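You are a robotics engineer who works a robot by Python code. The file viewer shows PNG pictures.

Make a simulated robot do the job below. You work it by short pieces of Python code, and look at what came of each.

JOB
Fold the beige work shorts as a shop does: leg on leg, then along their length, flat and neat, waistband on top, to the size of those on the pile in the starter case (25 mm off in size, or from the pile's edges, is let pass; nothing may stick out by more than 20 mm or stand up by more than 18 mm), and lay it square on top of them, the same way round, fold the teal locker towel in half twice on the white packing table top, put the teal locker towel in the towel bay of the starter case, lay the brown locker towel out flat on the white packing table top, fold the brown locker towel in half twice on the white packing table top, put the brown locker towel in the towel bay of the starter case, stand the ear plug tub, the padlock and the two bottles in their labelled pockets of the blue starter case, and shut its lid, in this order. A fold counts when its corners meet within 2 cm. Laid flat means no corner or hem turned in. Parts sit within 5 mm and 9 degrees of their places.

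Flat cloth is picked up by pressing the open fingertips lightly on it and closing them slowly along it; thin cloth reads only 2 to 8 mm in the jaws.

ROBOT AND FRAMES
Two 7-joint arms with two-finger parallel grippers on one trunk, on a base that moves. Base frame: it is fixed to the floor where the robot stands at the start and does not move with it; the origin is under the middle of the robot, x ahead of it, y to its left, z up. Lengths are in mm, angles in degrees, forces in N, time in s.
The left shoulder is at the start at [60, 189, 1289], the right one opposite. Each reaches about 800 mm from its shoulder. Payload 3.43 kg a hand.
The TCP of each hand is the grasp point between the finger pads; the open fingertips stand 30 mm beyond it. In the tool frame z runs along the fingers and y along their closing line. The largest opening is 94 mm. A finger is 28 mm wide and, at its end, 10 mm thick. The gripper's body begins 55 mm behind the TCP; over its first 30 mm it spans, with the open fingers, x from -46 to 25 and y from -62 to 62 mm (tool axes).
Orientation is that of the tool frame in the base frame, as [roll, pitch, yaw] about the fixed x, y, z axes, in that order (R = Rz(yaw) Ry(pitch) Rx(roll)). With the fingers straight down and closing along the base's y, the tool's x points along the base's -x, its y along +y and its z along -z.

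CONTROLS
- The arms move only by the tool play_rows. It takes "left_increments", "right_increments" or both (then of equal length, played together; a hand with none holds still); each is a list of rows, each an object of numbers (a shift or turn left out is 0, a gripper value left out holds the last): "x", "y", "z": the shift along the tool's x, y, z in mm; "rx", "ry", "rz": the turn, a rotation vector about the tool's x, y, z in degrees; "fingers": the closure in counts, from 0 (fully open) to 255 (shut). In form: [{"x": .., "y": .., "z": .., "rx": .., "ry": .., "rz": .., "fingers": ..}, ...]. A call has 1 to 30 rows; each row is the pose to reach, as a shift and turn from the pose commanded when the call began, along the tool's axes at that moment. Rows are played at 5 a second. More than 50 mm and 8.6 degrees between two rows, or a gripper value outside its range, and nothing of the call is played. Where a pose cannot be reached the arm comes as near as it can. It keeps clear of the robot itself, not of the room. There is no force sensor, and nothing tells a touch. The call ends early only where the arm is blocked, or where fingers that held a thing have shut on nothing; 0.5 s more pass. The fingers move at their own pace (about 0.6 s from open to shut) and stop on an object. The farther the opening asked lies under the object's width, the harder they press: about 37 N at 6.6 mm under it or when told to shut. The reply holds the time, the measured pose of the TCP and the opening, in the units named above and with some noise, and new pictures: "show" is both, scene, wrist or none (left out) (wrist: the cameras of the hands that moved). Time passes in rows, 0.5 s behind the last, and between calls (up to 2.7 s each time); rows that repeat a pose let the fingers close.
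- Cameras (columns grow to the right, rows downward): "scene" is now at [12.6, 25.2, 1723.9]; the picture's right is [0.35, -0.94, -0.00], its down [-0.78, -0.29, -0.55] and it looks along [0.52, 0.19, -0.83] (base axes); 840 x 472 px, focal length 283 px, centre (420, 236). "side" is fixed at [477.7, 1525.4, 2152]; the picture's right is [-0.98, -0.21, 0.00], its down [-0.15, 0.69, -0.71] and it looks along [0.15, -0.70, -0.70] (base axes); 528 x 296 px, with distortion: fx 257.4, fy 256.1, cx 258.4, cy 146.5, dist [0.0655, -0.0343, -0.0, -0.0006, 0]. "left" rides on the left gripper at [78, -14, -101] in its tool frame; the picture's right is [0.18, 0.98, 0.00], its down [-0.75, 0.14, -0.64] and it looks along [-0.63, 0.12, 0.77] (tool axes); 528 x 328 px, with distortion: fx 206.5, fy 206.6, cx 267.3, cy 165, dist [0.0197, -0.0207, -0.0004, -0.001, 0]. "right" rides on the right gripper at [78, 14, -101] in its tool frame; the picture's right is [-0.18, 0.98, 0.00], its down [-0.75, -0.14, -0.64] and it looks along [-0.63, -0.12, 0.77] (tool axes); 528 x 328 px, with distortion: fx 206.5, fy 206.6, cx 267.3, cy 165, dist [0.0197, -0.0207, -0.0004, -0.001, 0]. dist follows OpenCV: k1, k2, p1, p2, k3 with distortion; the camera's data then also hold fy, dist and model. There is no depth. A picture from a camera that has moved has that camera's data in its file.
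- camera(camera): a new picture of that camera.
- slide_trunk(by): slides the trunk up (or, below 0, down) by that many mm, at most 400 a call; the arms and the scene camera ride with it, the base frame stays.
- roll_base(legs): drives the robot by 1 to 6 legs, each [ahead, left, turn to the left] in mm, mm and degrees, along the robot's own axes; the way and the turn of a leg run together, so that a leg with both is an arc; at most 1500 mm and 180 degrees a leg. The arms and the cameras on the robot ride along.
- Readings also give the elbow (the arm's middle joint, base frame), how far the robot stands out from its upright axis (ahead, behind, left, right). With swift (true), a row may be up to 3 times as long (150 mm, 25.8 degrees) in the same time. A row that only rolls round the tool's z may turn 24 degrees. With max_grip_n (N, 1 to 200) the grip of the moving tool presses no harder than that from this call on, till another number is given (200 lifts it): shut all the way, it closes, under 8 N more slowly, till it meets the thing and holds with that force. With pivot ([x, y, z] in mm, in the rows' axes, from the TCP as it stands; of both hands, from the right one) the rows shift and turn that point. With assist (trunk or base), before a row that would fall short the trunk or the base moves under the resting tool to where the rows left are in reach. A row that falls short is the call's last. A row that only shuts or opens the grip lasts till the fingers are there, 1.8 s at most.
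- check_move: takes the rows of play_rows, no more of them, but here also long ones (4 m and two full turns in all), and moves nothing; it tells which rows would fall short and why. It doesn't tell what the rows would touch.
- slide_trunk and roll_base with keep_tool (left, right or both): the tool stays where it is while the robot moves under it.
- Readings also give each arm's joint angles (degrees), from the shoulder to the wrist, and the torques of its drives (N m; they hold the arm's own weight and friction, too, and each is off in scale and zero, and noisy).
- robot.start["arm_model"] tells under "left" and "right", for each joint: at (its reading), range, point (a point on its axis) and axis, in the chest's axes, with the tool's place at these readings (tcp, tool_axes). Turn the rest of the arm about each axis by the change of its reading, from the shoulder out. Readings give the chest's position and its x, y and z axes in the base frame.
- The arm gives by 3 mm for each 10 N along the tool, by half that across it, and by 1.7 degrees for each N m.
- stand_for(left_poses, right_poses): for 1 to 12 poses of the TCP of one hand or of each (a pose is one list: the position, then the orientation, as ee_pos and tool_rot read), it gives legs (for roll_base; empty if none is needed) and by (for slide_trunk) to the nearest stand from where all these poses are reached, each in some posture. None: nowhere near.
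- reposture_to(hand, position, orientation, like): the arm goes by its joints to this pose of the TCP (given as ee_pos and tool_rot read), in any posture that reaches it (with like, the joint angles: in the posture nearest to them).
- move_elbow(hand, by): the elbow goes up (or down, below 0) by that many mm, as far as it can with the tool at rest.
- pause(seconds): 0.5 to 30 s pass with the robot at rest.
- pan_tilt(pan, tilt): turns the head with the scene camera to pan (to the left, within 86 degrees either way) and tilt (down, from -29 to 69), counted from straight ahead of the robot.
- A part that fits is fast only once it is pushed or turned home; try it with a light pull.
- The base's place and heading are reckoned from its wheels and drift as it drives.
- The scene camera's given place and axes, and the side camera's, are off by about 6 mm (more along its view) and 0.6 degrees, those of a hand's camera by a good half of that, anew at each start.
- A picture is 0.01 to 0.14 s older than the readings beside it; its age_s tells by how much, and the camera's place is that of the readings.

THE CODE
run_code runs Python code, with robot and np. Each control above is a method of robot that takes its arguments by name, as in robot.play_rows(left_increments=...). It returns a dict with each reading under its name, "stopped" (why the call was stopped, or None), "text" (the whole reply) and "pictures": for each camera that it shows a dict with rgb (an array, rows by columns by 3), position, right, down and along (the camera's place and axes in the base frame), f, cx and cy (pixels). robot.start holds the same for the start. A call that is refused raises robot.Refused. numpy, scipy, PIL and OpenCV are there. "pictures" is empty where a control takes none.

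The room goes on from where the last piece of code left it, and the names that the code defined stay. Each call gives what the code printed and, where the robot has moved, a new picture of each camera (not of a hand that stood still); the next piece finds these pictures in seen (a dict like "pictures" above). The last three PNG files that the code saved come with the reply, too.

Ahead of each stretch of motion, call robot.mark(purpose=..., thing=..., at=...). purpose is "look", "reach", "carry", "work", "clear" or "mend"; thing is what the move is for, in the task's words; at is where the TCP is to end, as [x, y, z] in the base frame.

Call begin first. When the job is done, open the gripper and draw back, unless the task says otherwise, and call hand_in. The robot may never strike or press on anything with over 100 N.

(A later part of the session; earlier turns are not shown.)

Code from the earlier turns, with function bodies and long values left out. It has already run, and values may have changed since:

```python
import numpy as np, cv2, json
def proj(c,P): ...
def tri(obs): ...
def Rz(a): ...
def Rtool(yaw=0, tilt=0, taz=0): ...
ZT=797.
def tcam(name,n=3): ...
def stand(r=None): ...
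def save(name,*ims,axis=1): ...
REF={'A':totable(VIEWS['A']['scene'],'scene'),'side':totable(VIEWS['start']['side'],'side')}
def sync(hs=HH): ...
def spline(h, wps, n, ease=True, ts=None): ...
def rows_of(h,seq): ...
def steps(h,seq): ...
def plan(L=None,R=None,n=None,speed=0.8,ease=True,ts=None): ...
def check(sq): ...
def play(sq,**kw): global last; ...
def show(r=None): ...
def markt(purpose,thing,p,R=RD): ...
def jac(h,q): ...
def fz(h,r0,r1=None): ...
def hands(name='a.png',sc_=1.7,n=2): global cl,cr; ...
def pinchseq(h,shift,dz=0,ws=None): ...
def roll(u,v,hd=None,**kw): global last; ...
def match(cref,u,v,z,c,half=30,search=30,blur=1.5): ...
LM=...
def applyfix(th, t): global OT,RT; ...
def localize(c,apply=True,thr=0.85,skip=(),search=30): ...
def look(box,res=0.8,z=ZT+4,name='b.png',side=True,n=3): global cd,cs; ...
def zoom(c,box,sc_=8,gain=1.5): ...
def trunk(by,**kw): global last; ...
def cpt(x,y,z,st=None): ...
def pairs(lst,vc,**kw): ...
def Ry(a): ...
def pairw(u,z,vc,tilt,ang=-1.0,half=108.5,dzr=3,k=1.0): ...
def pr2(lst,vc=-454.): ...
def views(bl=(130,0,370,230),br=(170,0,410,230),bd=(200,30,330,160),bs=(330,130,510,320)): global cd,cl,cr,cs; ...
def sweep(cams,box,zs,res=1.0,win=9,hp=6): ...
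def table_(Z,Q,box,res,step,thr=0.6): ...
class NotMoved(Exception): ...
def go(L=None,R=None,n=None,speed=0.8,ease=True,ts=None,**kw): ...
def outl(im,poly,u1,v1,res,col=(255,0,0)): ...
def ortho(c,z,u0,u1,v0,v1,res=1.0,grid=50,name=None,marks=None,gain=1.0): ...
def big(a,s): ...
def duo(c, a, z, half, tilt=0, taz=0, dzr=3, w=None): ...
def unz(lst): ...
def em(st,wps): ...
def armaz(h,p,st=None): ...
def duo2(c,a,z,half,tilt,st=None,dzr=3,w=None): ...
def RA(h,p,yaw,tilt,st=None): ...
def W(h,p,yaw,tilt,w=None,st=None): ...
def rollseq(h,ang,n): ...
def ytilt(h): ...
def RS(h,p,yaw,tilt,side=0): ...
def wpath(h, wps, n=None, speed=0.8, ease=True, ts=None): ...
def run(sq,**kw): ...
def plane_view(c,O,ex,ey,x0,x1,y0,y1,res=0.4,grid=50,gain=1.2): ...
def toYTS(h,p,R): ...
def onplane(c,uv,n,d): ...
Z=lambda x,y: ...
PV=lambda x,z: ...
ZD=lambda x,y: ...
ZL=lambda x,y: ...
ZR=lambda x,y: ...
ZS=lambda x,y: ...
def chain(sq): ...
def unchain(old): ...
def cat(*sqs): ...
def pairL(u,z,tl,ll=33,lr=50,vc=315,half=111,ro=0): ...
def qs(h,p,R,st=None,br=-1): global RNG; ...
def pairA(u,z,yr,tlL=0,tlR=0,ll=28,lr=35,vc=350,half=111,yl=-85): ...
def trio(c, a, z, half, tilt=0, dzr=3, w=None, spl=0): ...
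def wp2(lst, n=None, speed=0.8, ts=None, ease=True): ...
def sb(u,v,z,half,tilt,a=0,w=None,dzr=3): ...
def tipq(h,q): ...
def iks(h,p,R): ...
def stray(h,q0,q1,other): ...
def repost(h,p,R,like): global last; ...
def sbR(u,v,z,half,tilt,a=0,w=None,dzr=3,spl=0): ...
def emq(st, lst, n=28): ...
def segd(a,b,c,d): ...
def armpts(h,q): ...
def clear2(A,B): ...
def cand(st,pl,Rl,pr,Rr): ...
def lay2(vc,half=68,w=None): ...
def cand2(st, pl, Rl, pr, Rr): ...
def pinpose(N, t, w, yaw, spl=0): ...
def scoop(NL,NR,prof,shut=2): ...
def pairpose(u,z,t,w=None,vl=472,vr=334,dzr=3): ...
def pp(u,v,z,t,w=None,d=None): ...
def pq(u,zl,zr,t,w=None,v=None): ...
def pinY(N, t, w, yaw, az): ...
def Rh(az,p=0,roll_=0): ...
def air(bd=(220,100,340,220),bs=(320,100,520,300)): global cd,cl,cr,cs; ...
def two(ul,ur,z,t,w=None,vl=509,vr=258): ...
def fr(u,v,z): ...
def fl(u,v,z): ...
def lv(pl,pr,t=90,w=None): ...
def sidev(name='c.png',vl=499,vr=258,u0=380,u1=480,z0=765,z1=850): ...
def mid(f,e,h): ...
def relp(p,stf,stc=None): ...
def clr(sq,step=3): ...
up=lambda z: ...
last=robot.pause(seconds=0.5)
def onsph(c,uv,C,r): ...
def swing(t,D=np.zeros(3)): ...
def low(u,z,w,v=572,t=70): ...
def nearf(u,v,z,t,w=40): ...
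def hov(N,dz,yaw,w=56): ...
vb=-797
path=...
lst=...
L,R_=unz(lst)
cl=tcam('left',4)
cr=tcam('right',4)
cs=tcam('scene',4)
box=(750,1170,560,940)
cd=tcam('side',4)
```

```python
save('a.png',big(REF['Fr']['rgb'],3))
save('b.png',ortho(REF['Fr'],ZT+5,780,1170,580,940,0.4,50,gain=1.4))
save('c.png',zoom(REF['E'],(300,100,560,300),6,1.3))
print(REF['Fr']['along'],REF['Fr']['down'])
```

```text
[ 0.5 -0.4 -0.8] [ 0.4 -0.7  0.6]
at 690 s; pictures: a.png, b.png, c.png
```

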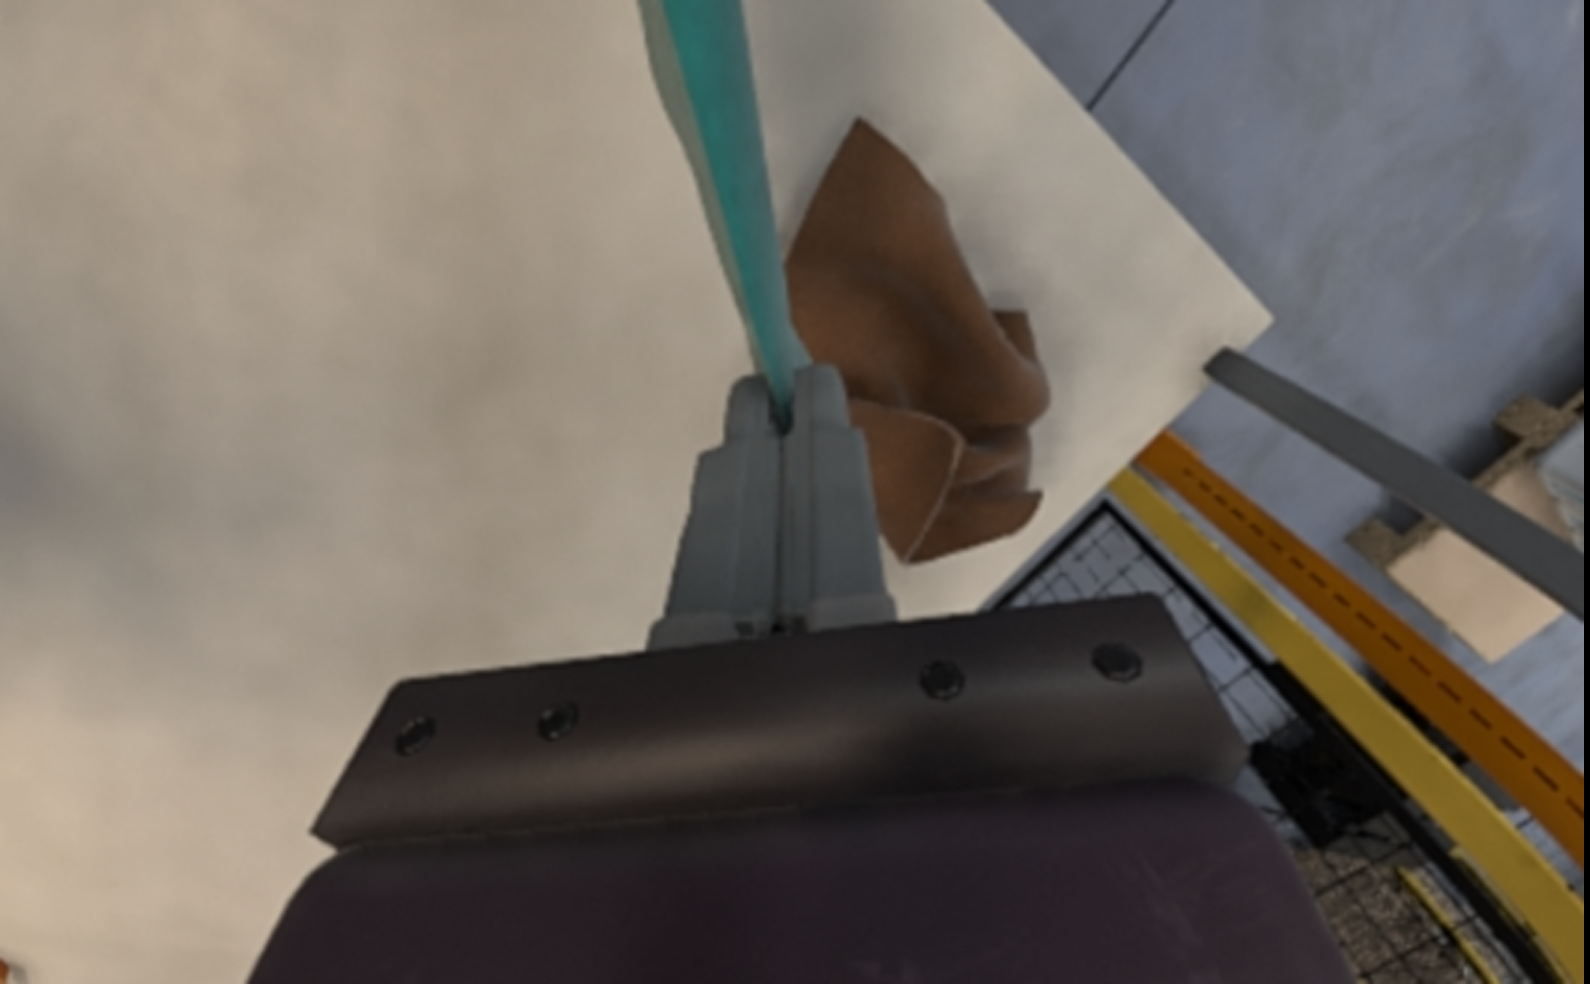

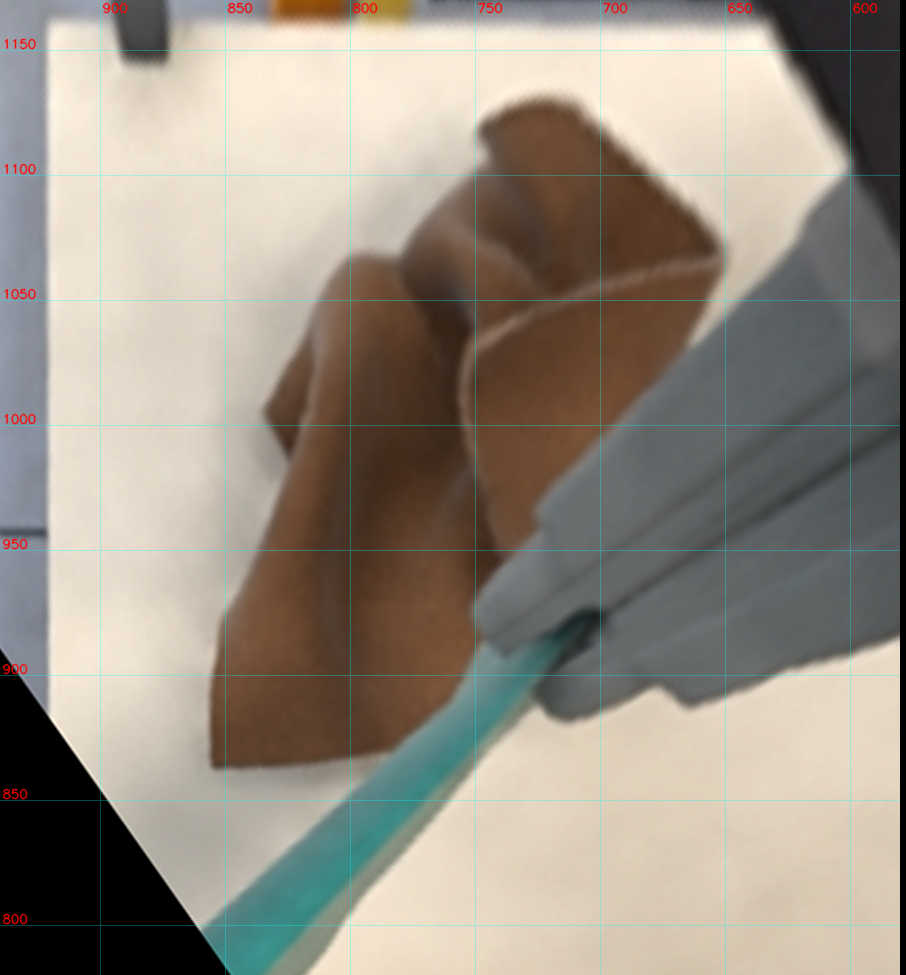

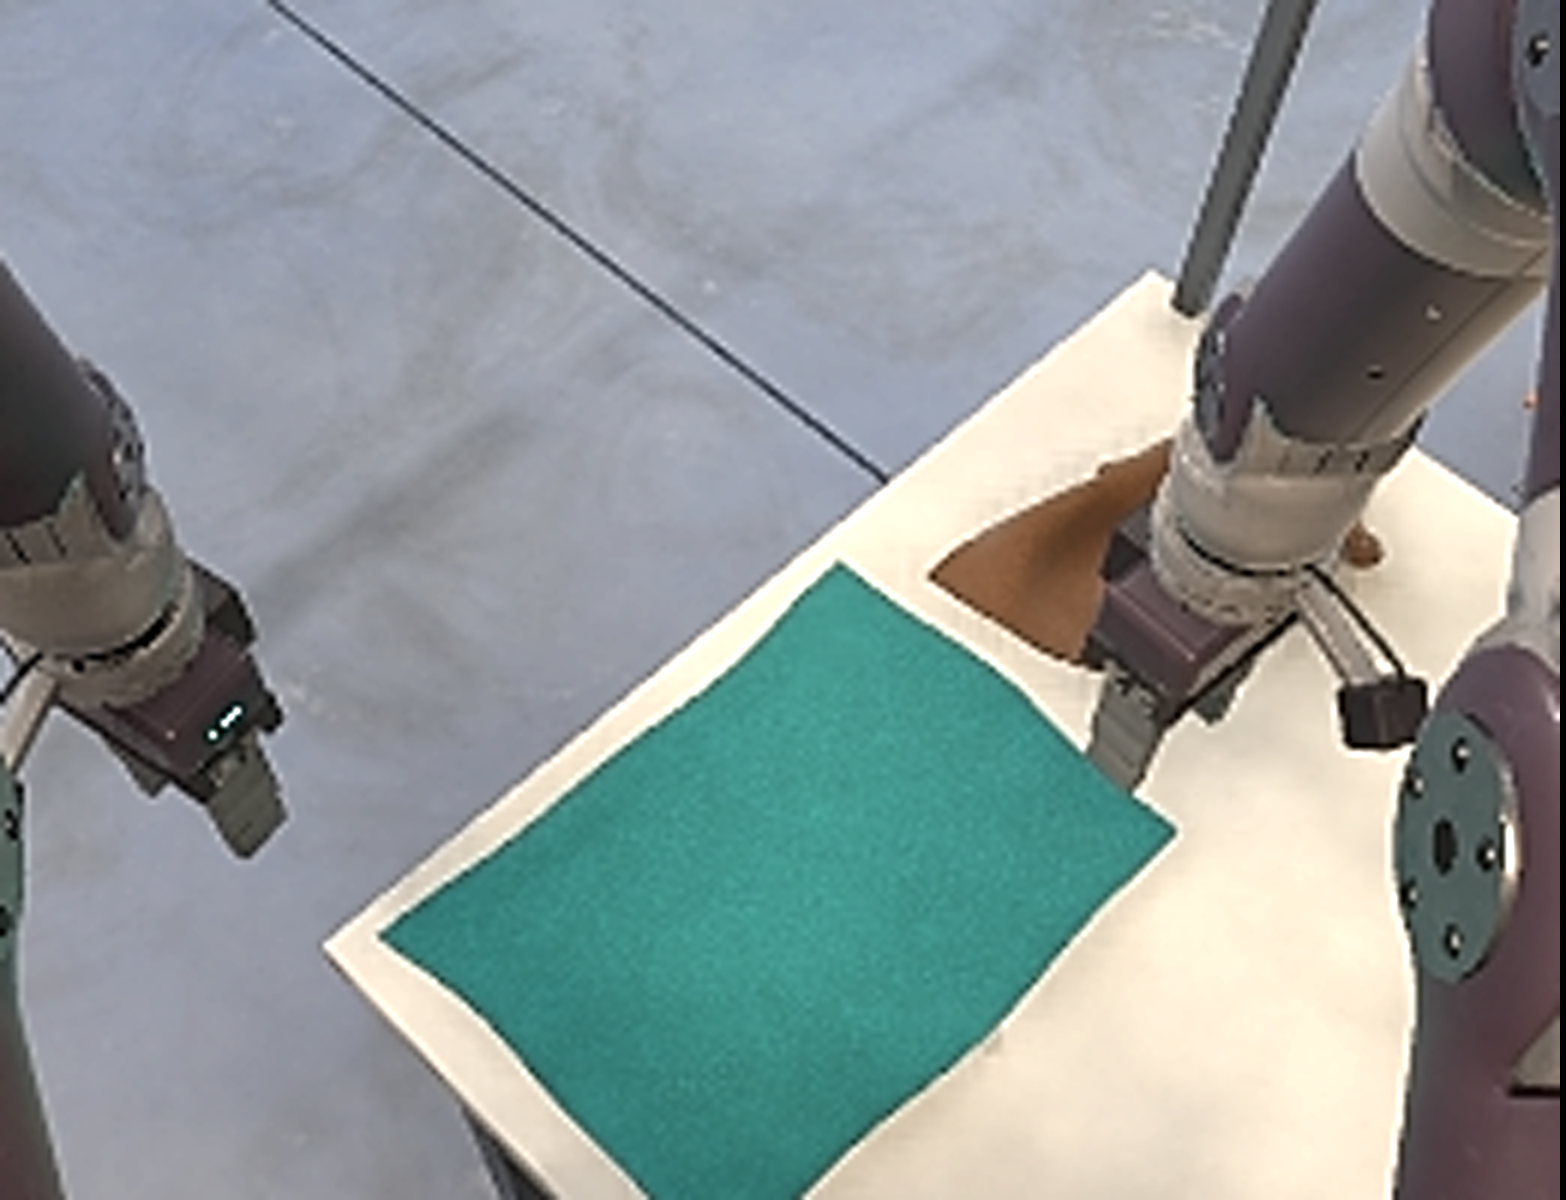

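```python
F,Fr=REF['F'],REF['Fr']
def P3(u,v): return np.array([u,v,ZT+5.])
for nm,a,b,c_ in [('tip',(1020,788),(1030,751),(970,750)),('farfold',(1050,692),(1066,651),(1020,665)),('nearfold',(895,733),None,(897,721)),('peek',None,(1004,835),(1000,839))]:
    obs=[(c,proj(c,P3(*x))) for c,x in((F,a),(Fr,b),(cd,c_)) if x is not None]
    print(nm,tri(obs))
save('a.png',zoom(Fr,(240,30,370,200),7,1.6),zoom(F,(455,160,535,225),11,1.3))
print(last['text'])
```

```text
tip (array([968.8, 770.9, 866.5]), [array([-1. , -0.7]), array([-2.2, -4.4]), array([-1. , -1.7])])
farfold (array([1014.4,  683.6,  849.5]), [array([ 0.2, -0.9]), array([-1. , -3.5]), array([-0.2, -1.1])])
nearfold (array([893.2, 728.5, 811. ]), [array([ 1.2, -0.3]), array([0.6, 0.5])])
peek (array([1001.3,  836.9,  802.8]), [array([ 0. , -1.6]), array([-0.2, -0.5])])
clock: 689.8
left_ee_pos: [931.3, -511.2, 976.6]
left_tool_rot: [-178.1, -0.1, 102.2]
left_width: 44.5
left_joint angles: [-36.4, 44.1, 40.5, 68.3, 2.0, 28.7, -56.1]
left_joint torques: [0.04, -13.18, -11.83, -2.27, 0.12, 0.1, 0.0]
left_elbow: [793.9, -447.9, 1407.2]
right_ee_pos: [966.7, -635.0, 979.6]
right_tool_rot: [178.1, 0.1, -77.7]
right_width: 46.9
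right_joint angles: [0.5, 36.2, 41.1, 89.9, 0.2, 14.6, -90.1]
right_joint torques: [-0.8, -11.66, -6.25, -2.61, -0.12, 0.15, -0.05]
right_elbow: [880.1, -653.2, 1441.9]
left joints allow a turn about the tool's z of: [110.0, -220.0]
right joints allow a turn about the tool's z of: [260.0, -80.0]
trunk travel left (down, up): [-885.0, 105.0]
robot x, y, heading: [531.3, -537.2, 12.9]
stands out: [460.0, 260.0, 280.0, 300.0]
chest position: [531.1, -538.5, 1312.4]
chest axes: [[0.9746, 0.2238, -0.0017], [-0.2238, 0.9746, 0.0008], [0.0018, -0.0004, 1.0]]
head pan, tilt: [-0.1, 62.1]
at 690 s; pictures: a.png
```

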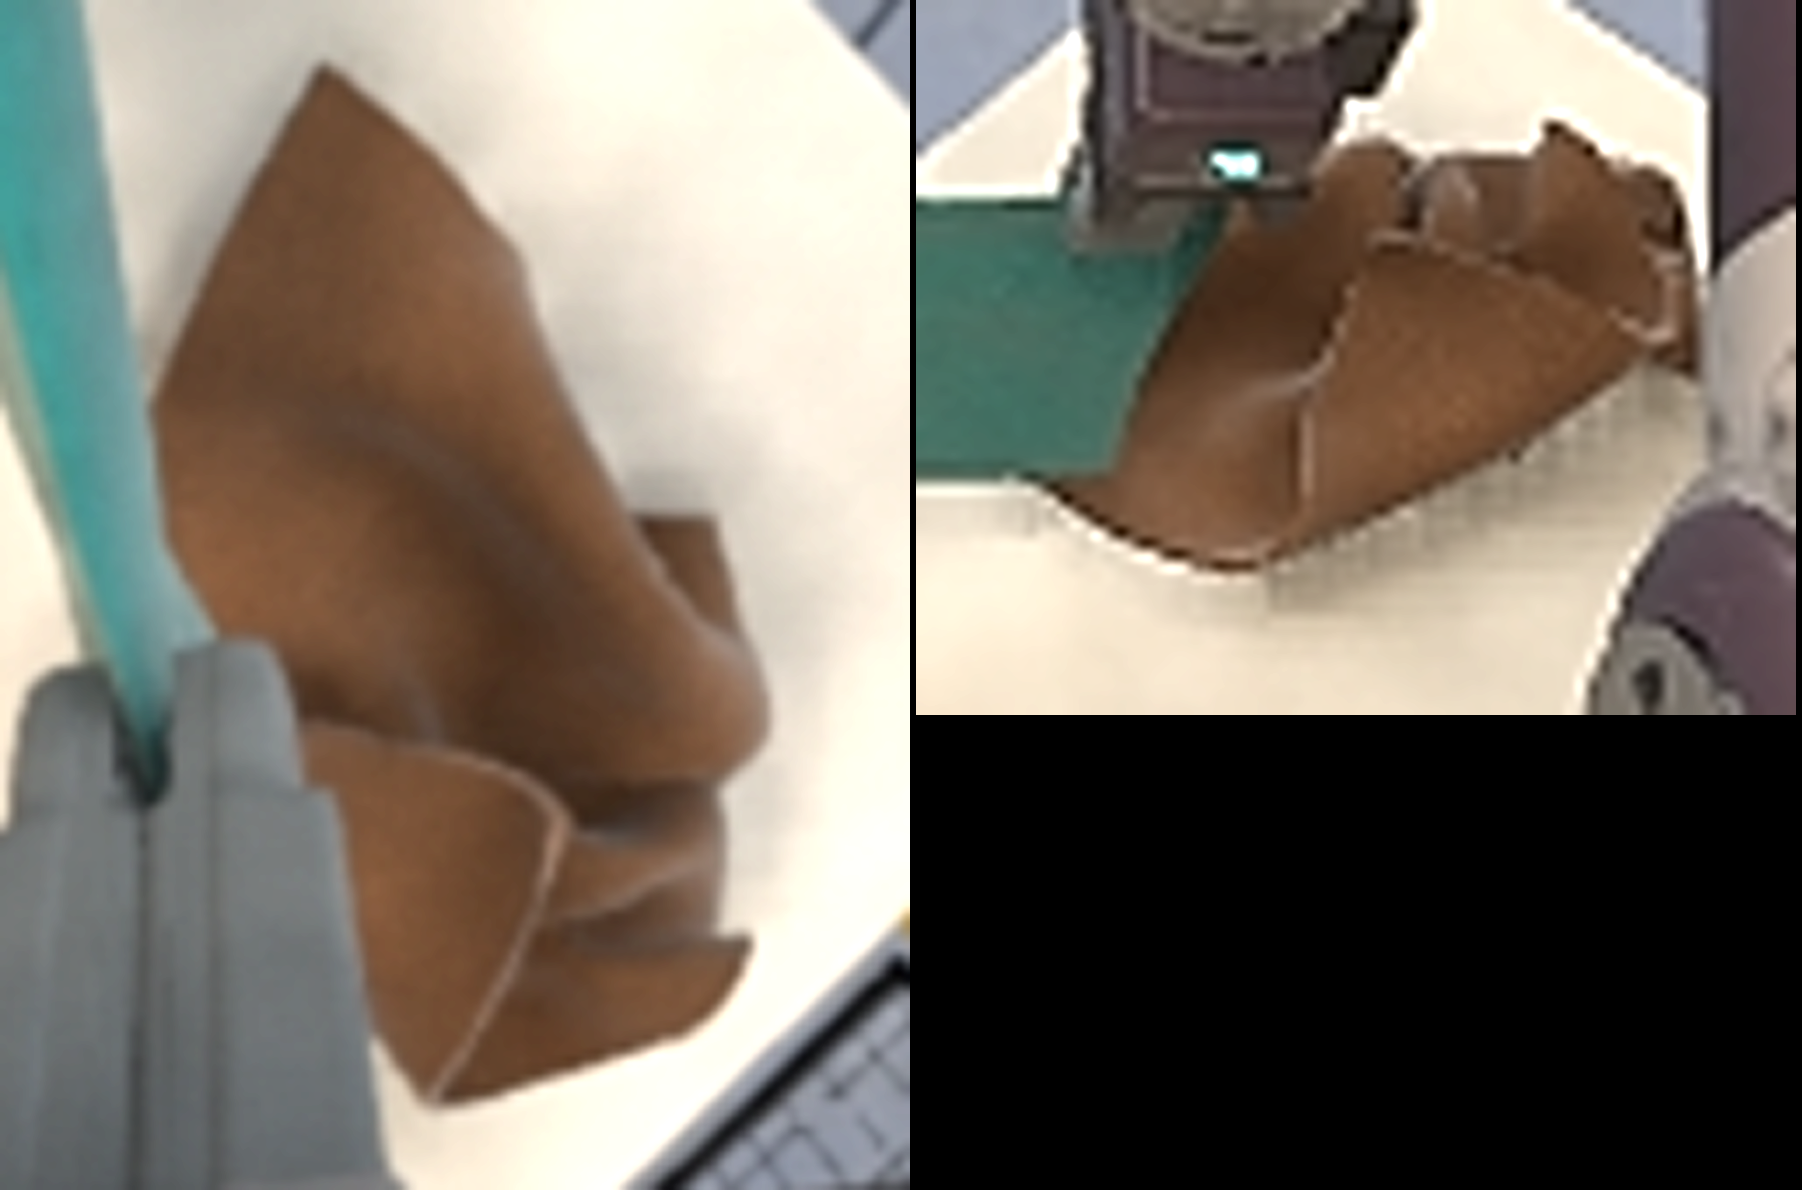

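```python
import types
g=globals()
print([k for k,v in g.items() if isinstance(v,types.FunctionType)])
print([k for k,v in g.items() if not isinstance(v,(types.FunctionType,types.ModuleType,type)) and not k.startswith('_')])
for k in g:
    if 'prof' in k.lower(): print(k,g[k])
import linecache
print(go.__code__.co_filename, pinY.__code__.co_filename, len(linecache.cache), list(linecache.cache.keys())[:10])
```

```text
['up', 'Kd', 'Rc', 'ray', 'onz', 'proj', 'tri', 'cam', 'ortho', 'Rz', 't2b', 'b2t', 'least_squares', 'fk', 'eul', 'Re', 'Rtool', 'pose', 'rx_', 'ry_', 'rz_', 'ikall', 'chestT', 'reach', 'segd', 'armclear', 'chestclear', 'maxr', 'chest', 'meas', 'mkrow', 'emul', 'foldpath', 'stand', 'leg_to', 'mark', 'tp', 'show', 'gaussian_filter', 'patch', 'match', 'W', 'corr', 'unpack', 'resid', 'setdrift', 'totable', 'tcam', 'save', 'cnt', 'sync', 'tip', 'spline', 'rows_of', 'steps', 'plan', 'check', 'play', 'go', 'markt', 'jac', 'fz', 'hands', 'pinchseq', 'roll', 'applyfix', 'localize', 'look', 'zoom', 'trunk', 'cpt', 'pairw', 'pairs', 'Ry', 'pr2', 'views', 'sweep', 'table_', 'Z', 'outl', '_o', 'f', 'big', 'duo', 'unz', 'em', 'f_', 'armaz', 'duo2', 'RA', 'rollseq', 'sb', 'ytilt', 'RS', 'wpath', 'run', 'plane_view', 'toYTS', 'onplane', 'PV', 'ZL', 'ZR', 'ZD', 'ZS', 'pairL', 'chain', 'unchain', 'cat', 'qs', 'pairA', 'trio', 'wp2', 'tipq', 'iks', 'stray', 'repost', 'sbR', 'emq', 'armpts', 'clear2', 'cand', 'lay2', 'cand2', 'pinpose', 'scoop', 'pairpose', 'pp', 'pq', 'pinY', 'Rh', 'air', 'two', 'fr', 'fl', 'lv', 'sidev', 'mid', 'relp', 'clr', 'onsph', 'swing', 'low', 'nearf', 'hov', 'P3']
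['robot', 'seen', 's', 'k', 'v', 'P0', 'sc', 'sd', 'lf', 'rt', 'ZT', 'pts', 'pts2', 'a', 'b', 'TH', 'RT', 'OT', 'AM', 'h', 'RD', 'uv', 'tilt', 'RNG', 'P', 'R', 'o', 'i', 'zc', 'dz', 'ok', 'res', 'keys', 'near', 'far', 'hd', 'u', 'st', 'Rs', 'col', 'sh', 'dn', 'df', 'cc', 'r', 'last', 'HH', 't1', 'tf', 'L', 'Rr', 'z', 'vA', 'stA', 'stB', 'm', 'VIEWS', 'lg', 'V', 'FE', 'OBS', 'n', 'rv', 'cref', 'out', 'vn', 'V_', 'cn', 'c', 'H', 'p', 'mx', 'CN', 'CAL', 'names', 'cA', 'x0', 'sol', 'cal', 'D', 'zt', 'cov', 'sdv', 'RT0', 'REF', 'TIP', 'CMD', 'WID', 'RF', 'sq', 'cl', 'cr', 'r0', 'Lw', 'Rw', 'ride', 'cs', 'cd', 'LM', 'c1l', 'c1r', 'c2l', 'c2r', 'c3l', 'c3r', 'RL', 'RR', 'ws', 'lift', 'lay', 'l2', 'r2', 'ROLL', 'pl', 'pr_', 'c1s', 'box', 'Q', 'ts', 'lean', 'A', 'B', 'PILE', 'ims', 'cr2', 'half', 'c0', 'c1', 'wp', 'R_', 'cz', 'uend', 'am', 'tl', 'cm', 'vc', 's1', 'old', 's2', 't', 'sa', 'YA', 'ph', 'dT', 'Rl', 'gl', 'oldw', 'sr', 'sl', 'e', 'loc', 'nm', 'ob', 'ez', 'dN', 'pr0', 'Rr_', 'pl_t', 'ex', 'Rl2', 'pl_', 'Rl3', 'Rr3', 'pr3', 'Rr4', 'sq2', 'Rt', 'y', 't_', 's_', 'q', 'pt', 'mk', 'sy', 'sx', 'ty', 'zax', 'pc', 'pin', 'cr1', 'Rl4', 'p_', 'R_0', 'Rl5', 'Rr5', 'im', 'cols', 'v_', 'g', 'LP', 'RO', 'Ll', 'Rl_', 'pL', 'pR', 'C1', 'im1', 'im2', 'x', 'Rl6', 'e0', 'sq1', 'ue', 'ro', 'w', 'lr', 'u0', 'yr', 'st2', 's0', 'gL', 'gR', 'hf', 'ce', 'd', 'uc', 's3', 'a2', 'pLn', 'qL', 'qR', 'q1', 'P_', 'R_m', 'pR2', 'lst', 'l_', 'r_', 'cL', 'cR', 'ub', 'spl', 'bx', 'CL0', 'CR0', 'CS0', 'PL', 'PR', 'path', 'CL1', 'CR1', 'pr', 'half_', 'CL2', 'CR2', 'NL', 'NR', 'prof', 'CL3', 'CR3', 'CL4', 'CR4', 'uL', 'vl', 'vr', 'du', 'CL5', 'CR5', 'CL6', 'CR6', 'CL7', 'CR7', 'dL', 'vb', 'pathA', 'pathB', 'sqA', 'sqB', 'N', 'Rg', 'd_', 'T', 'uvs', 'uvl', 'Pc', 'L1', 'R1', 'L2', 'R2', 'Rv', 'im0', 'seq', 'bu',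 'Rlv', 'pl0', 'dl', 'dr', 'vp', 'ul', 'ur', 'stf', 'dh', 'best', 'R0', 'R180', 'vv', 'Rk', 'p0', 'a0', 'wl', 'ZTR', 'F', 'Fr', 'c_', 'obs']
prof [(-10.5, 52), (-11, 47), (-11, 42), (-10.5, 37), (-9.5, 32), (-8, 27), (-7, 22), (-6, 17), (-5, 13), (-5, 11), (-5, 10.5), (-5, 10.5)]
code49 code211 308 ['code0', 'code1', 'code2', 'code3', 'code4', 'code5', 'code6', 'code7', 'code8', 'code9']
at 690 s; pictures: none, as the robot has not moved
```

```python
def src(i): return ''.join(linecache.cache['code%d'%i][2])
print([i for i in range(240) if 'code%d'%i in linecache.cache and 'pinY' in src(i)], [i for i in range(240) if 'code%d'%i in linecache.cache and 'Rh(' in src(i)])
i0=int(pinY.__code__.co_filename[4:])
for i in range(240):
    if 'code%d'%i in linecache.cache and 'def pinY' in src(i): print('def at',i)
```

```text
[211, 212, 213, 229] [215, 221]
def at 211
at 690 s; pictures: none, as the robot has not moved
```

```python
N=np.array([886,841,801.]); a=pinY(N,6,32,-90,180)
for st in ([400,520,0,1312],[400,520,0,1395],[415,530,0,1395],[415,530,0,1370]):
    st=np.array(st,float)
    print(st,qs('left',a[0],a[1],st,1),qs('left',a[0],a[1],st,-1))
    for x,y in((450,60),(430,80),(470,60)):
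        p=cpt(x,y,1278,st); print('   ',x,y,qs('left',p,Rtool(-90,4,-15),st,1))
print(qs('left',(900,841,1000),Rtool(-90),np.array([400,520,0,1312.]),1))
```

```text
[ 400.  520.    0. 1312.] [[19, 67, 53, 35, 6, 19, -114], [19, 85, 7, 76, 15, 7, -124], [19, 99, -23, 91, 17, 7, -126]] [[19, 88, 1, 80, -163, -7, 55], [19, 93, -11, 86, -162, -6, 54], [19, 99, -23, 91, -163, -7, 54]]
    450 60 None
    430 80 None
    470 60 None
[ 400.  520.    0. 1395.] [[19, 93, 32, 30, 6, 18, -114], [19, 105, -1, 59, 10, 11, -119], [19, 117, -24, 71, 10, 11, -119]] None
    450 60 [[-18, 3, 47, 73, 0, 53, -72], [-18, 20, 12, 98, 0, 46, -71], [-18, 38, -23, 117, 0, 44, -71]]
    430 80 [[-16, -6, 56, 73, 0, 53, -74], [-16, 14, 16, 102, 0, 43, -74], [-16, 35, -24, 124, 0, 42, -74]]
    470 60 [[-17, 8, 42, 71, 0, 54, -72], [-17, 26, 6, 97, 0, 47, -72], [-17, 41, -23, 112, 0, 47, -72]]
[ 415.  530.    0. 1395.] [[18, 90, 33, 38, 8, 13, -116], [18, 102, 2, 64, 16, 7, -124], [18, 114, -22, 76, 17, 6, -125]] [[18, 105, -4, 67, -163, -6, 55], [18, 111, -16, 73, -163, -6, 55], [18, 114, -22, 76, -163, -6, 55]]
    450 60 [[-18, 3, 47, 73, 0, 53, -72], [-18, 20, 12, 98, 0, 46, -71], [-18, 38, -23, 117, 0, 44, -71]]
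    430 80 [[-16, -6, 56, 73, 0, 53, -74], [-16, 14, 16, 102, 0, 43, -74], [-16, 35, -24, 124, 0, 42, -74]]
    470 60 [[-17, 8, 42, 71, 0, 54, -72], [-17, 26, 6, 97, 0, 47, -72], [-17, 41, -23, 112, 0, 47, -72]]
[ 415.  530.    0. 1370.] [[18, 82, 42, 37, 8, 14, -116], [18, 96, 3, 70, 21, 5, -129], [18, 111, -26, 84, 22, 5, -130]] [[18, 93, 10, 66, -161, -6, 53], [18, 102, -9, 77, -156, -5, 48], [18, 111, -26, 84, -158, -5, 50]]
    450 60 [[-18, 5, 37, 79, 0, 55, -72], [-18, 20, 7, 99, 0, 50, -71], [-18, 35, -22, 114, 0, 49, -71]]
    430 80 [[-16, -3, 45, 79, 0, 54, -74], [-16, 14, 11, 103, 0, 48, -74], [-16, 32, -23, 121, 0, 46, -74]]
    470 60 [[-17, 14, 26, 82, 0, 54, -72], [-17, 26, 2, 97, 0, 51, -72], [-17, 38, -22, 109, 0, 51, -72]]
[[17, 32, 69, 30, 0, 49, -107], [17, 52, 14, 81, 0, 33, -107], [17, 70, -22, 100, 0, 32, -107]]
at 690 s; pictures: none, as the robot has not moved
```

```python
markt('reach','brown locker towel',(872,841,801),Rtool(-90))
trunk(83)
roll(398,520,0)
cs=localize(tcam('scene',4),search=45,skip=('shNL','towL','towR')); sync(); show()
cd=tcam('side',4)
box=(780,1150,600,940)
save('a.png',ortho(cs,ZT+4,*box,0.45,50),ortho(cd,ZT+4,*box,0.45,50))
```

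```text
fix deg 0.46 [-16. -26.] [('lbCream 0.90', [-0.7, -0.0]), ('pkCream 0.94', [-0.0, 0.0]), ('pkLock 0.89', [0.7, -0.0])]
t 697.1 stop None stand [ 367.   485.3    1.6 1393.6]
  left tip [ 770.1  434.9 1028.9] err [0. 0. 0.] z [-0.03, 0.0, -1.0] w 44.5 q [-36.4, 43.8, 40.7, 68.1, 2.1, 29.0, -56.2] tq [-0.96, -13.67, -11.14, -2.21, -0.04, 0.07, 0.09]
  right tip [ 780.9  307.1 1032.4] err [0. 0. 0.] z [-0.03, -0.0, -1.0] w 46.9 q [0.5, 36.2, 40.6, 90.3, 0.2, 14.8, -90.1] tq [-0.64, -12.65, -6.49, -2.38, -0.17, 0.07, 0.06]
at 697 s; pictures: scene, right, left, side, a.png
```

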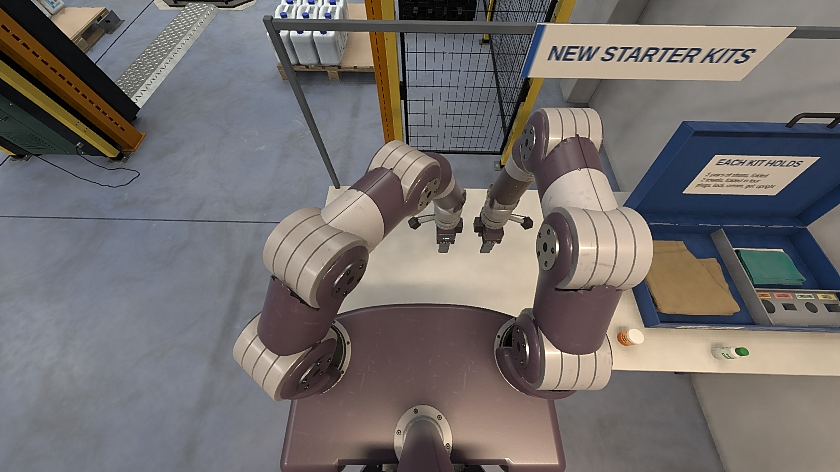

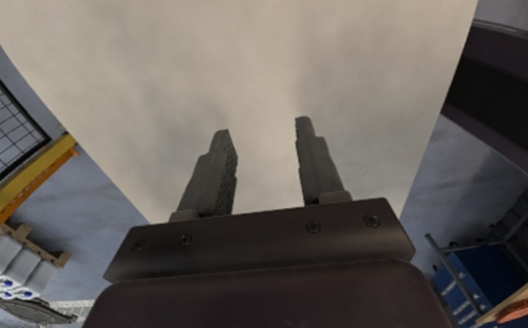

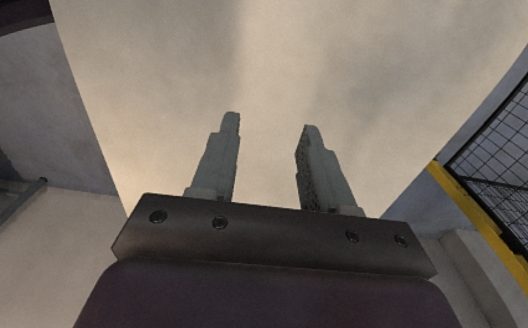

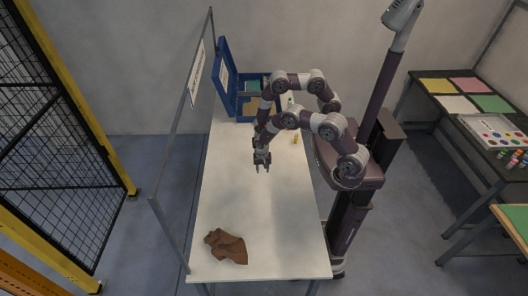

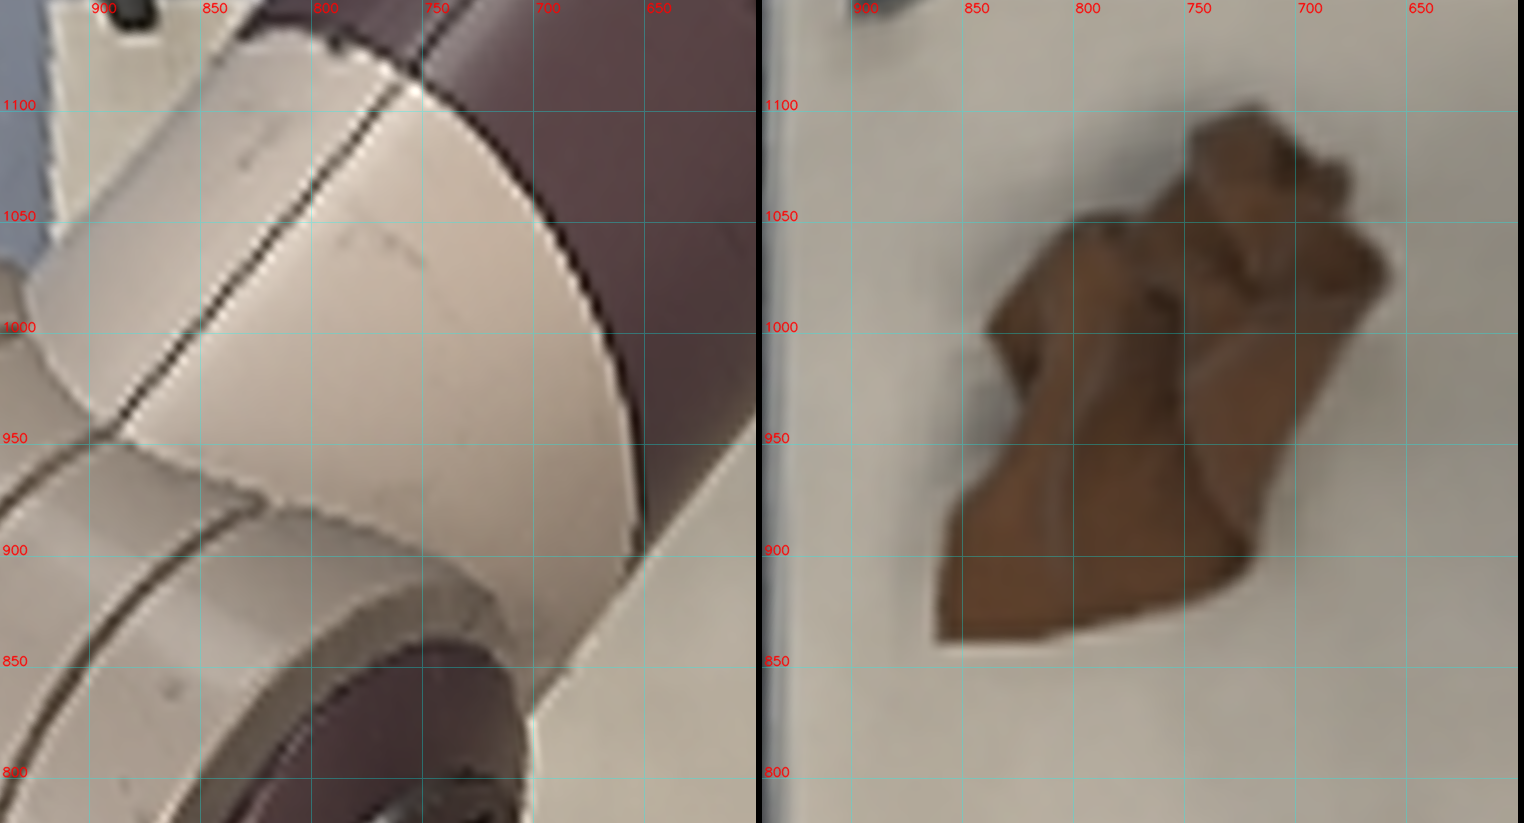

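```python
save('a.png',ortho(cs,ZT,400,1220,-400,1000,0.9,50))
print(LM)
print(last['text'])
```

```text
{'towL': ('A', 875, -716, 804), 'towR': ('A', 875, -916, 804), 'tabBL': ('A', 1160, 925, 797), 'tabFL': ('start', 442, 925, 797), 'shNL': ('D2', 636, -322, 828), 'lbLock': ('P1', 701.0198942465244, -777.8572333194738, 838), 'lbGel': ('P1', 701.9843639315866, -928.2725799390287, 838), 'lbCream': ('P1', 701.0200292852934, -853.0648038611491, 838), 'pkCream': ('P1', 662.4521740205971, -853.0645593090406, 838), 'pkLock': ('P1', 661.487894926024, -776.8929400300033, 838)}
clock: 697.1
left_ee_pos: [673.0, 627.4, 1058.9]
left_tool_rot: [-178.0, -0.1, 103.0]
left_width: 44.5
left_joint angles: [-36.4, 43.8, 40.7, 68.1, 2.1, 29.0, -56.2]
left_joint torques: [-0.96, -13.67, -11.14, -2.21, -0.04, 0.07, 0.09]
left_elbow: [534.9, 687.1, 1489.0]
right_ee_pos: [709.8, 504.6, 1062.4]
right_tool_rot: [178.0, 0.0, -77.0]
right_width: 46.9
right_joint angles: [0.5, 36.2, 40.6, 90.3, 0.2, 14.8, -90.1]
right_joint torques: [-0.64, -12.65, -6.49, -2.38, -0.17, 0.07, 0.06]
right_elbow: [623.1, 483.1, 1524.3]
trunk travel left (down, up): [-966.0, 24.0]
robot x, y, heading: [267.1, 593.9, 13.4]
stands out: [460.0, 260.0, 280.0, 300.0]
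chest position: [273.0, 596.1, 1393.6]
chest axes: [[0.9718, 0.2358, -0.002], [-0.2358, 0.9718, -0.0008], [0.0017, 0.0013, 1.0]]
head pan, tilt: [-0.1, 62.1]
at 697 s; pictures: a.png
```

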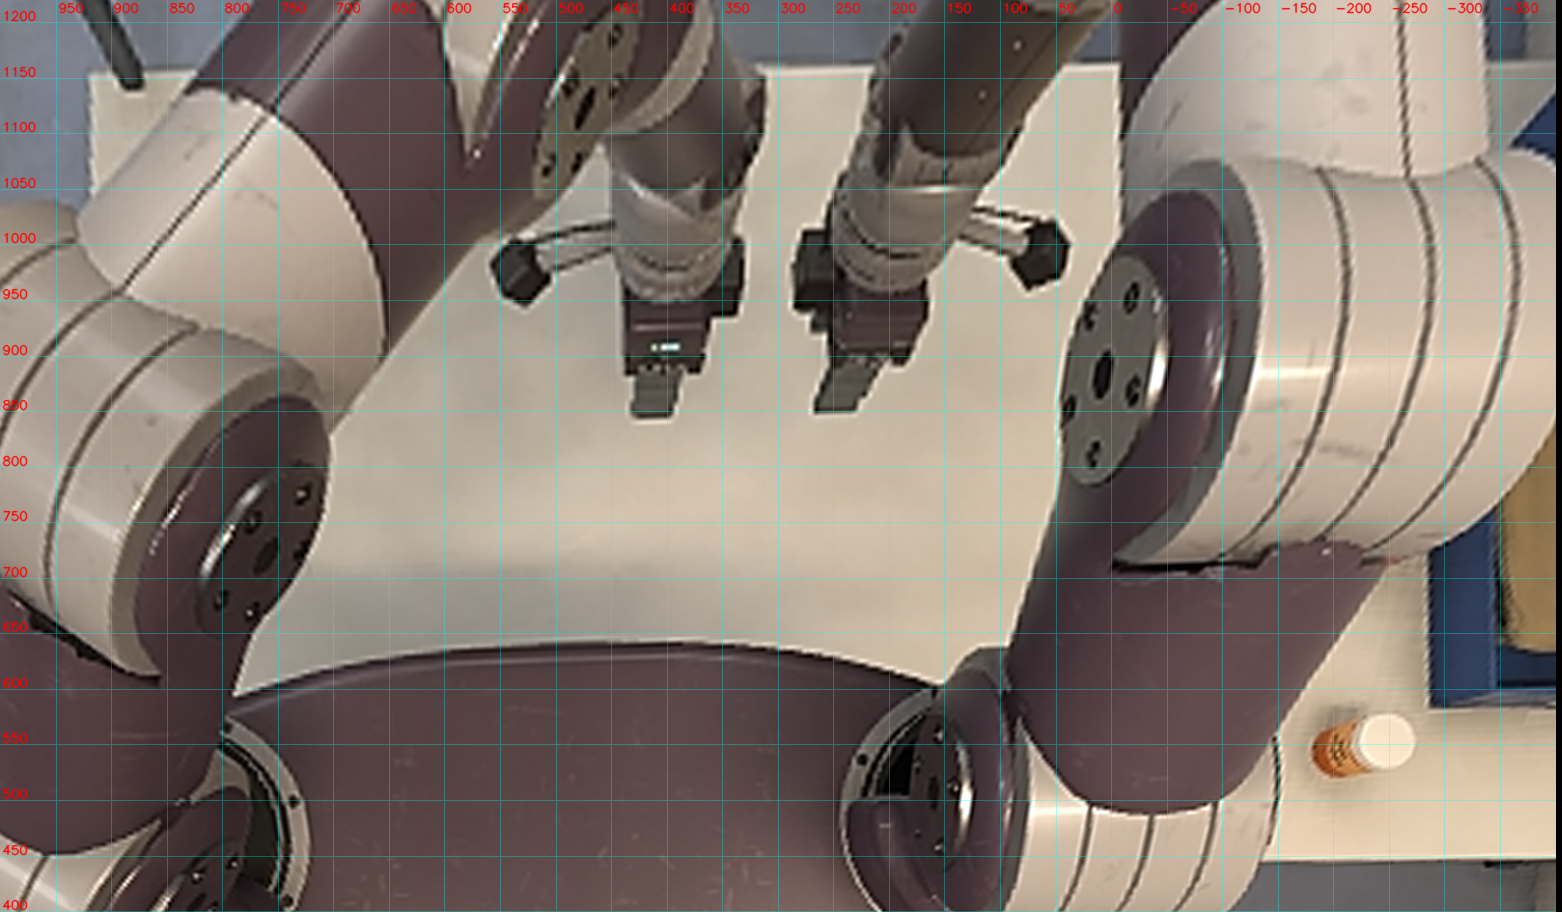

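```python
a_=-0.5; c0=np.array([1152,920.]); c1=np.array([1160,925.])
applyfix(a_,c1-Rz(a_)[:2,:2]@c0); sync(); print(stand())
roll(405,532,0); show()
N=np.array([886,841,801.]); a=pinY(N,6,34,-90,180)
y_,t_,s_=toYTS('left',a[0],a[1]); print(y_,t_,s_)
L=wpath('left',[((835,680,985),-90,3,40),(a[0]+[0,0,45],-90,t_,34,s_)],speed=0.7); n=len(L)
Rr=wpath('right',[((820,320,1030),90,25,50,0)],n=n)
sq={'left':L,'right':Rr}; print(n,steps('right',Rr),check(sq),qs('left',a[0],a[1],br=1),qs('right',Rr[-1][0],Rr[-1][1]),qs('right',Rr[-1][0],Rr[-1][1],br=1))
```

```text
[ 371.2  497.2    1.1 1393.6]
t 698.6 stop None stand [ 410.5  532.1    0.3 1393.3]
  left tip [ 809.9  470.7 1027.9] err [0. 0. 0.] z [-0.04, 0.0, -1.0] w 44.5 q [-36.3, 43.9, 40.6, 68.0, 2.2, 29.1, -56.2] tq [-1.22, -13.99, -11.46, -2.36, -0.03, 0.03, 0.04]
  right tip [ 817.6  343.  1031.4] err [0. 0. 0.] z [-0.04, 0.0, -1.0] w 46.9 q [0.4, 36.3, 40.5, 90.2, 0.3, 14.9, -90.1] tq [-0.21, -12.21, -6.02, -2.52, -0.07, 0.21, -0.04]
-89.99999999999999 5.752487790013713 -1.708419841811557
15 0.26871390485651847 every row is in reach [[17, 90, 33, 37, 7, 14, -115], [17, 102, 2, 63, 14, 7, -121], [17, 114, -22, 75, 15, 7, -122]] [[4, 3, 94, 71, 0, -13, -94], [4, 38, 41, 110, 0, -34, -94], [4, 73, -21, 145, 0, -42, -94]] None
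at 699 s; pictures: scene, right, left, side
```

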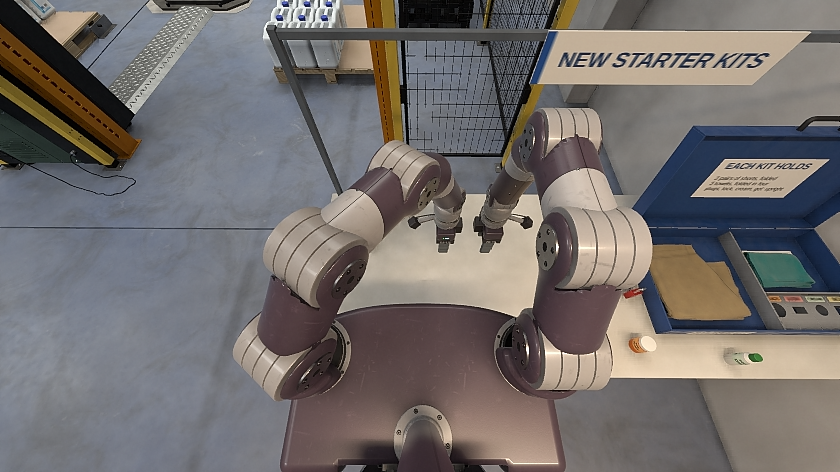

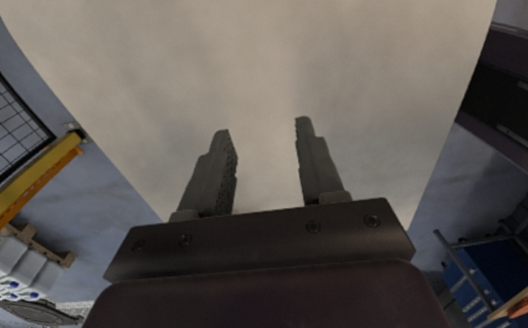

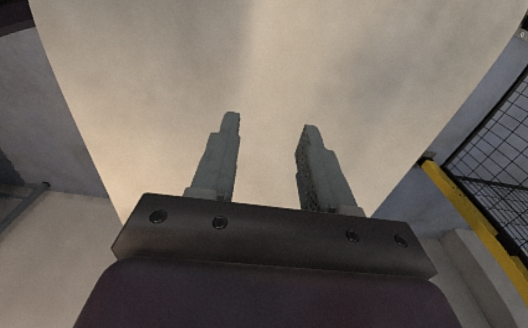

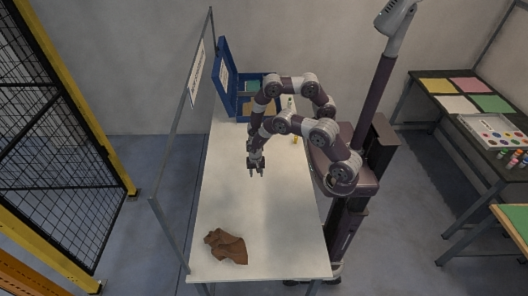

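```python
run(sq); show()
cl=tcam('left',4)
save('a.png',ortho(cl,801,820,940,780,900,0.15,10,gain=1.5),zoom(cl,(160,20,400,200),4,1.5)); print(cl['position'])
```

```text
t 702.1 stop None stand [ 410.4  532.     0.3 1393.4]
  left tip [866.9 840.4 845.9] err [-2.2 -0.6  1.6] z [0.1, -0.0, -0.99] w 35.4 q [17.7, 75.4, 42.3, 45.2, 9.9, 11.5, -117.7] tq [-0.98, -13.55, -9.19, -2.04, -0.02, -0.12, 0.13]
  right tip [ 816.9  319.1 1030.9] err [-3.1 -0.9  0.9] z [0.43, -0.03, -0.9] w 50.0 q [4.2, 27.2, 57.0, 100.8, -0.1, -30.3, -93.7] tq [-0.65, -10.08, -5.57, -2.13, -0.21, -0.55, -0.03]
[838.3 917.3 976.1]
at 702 s; pictures: scene, right, left, side, a.png
```

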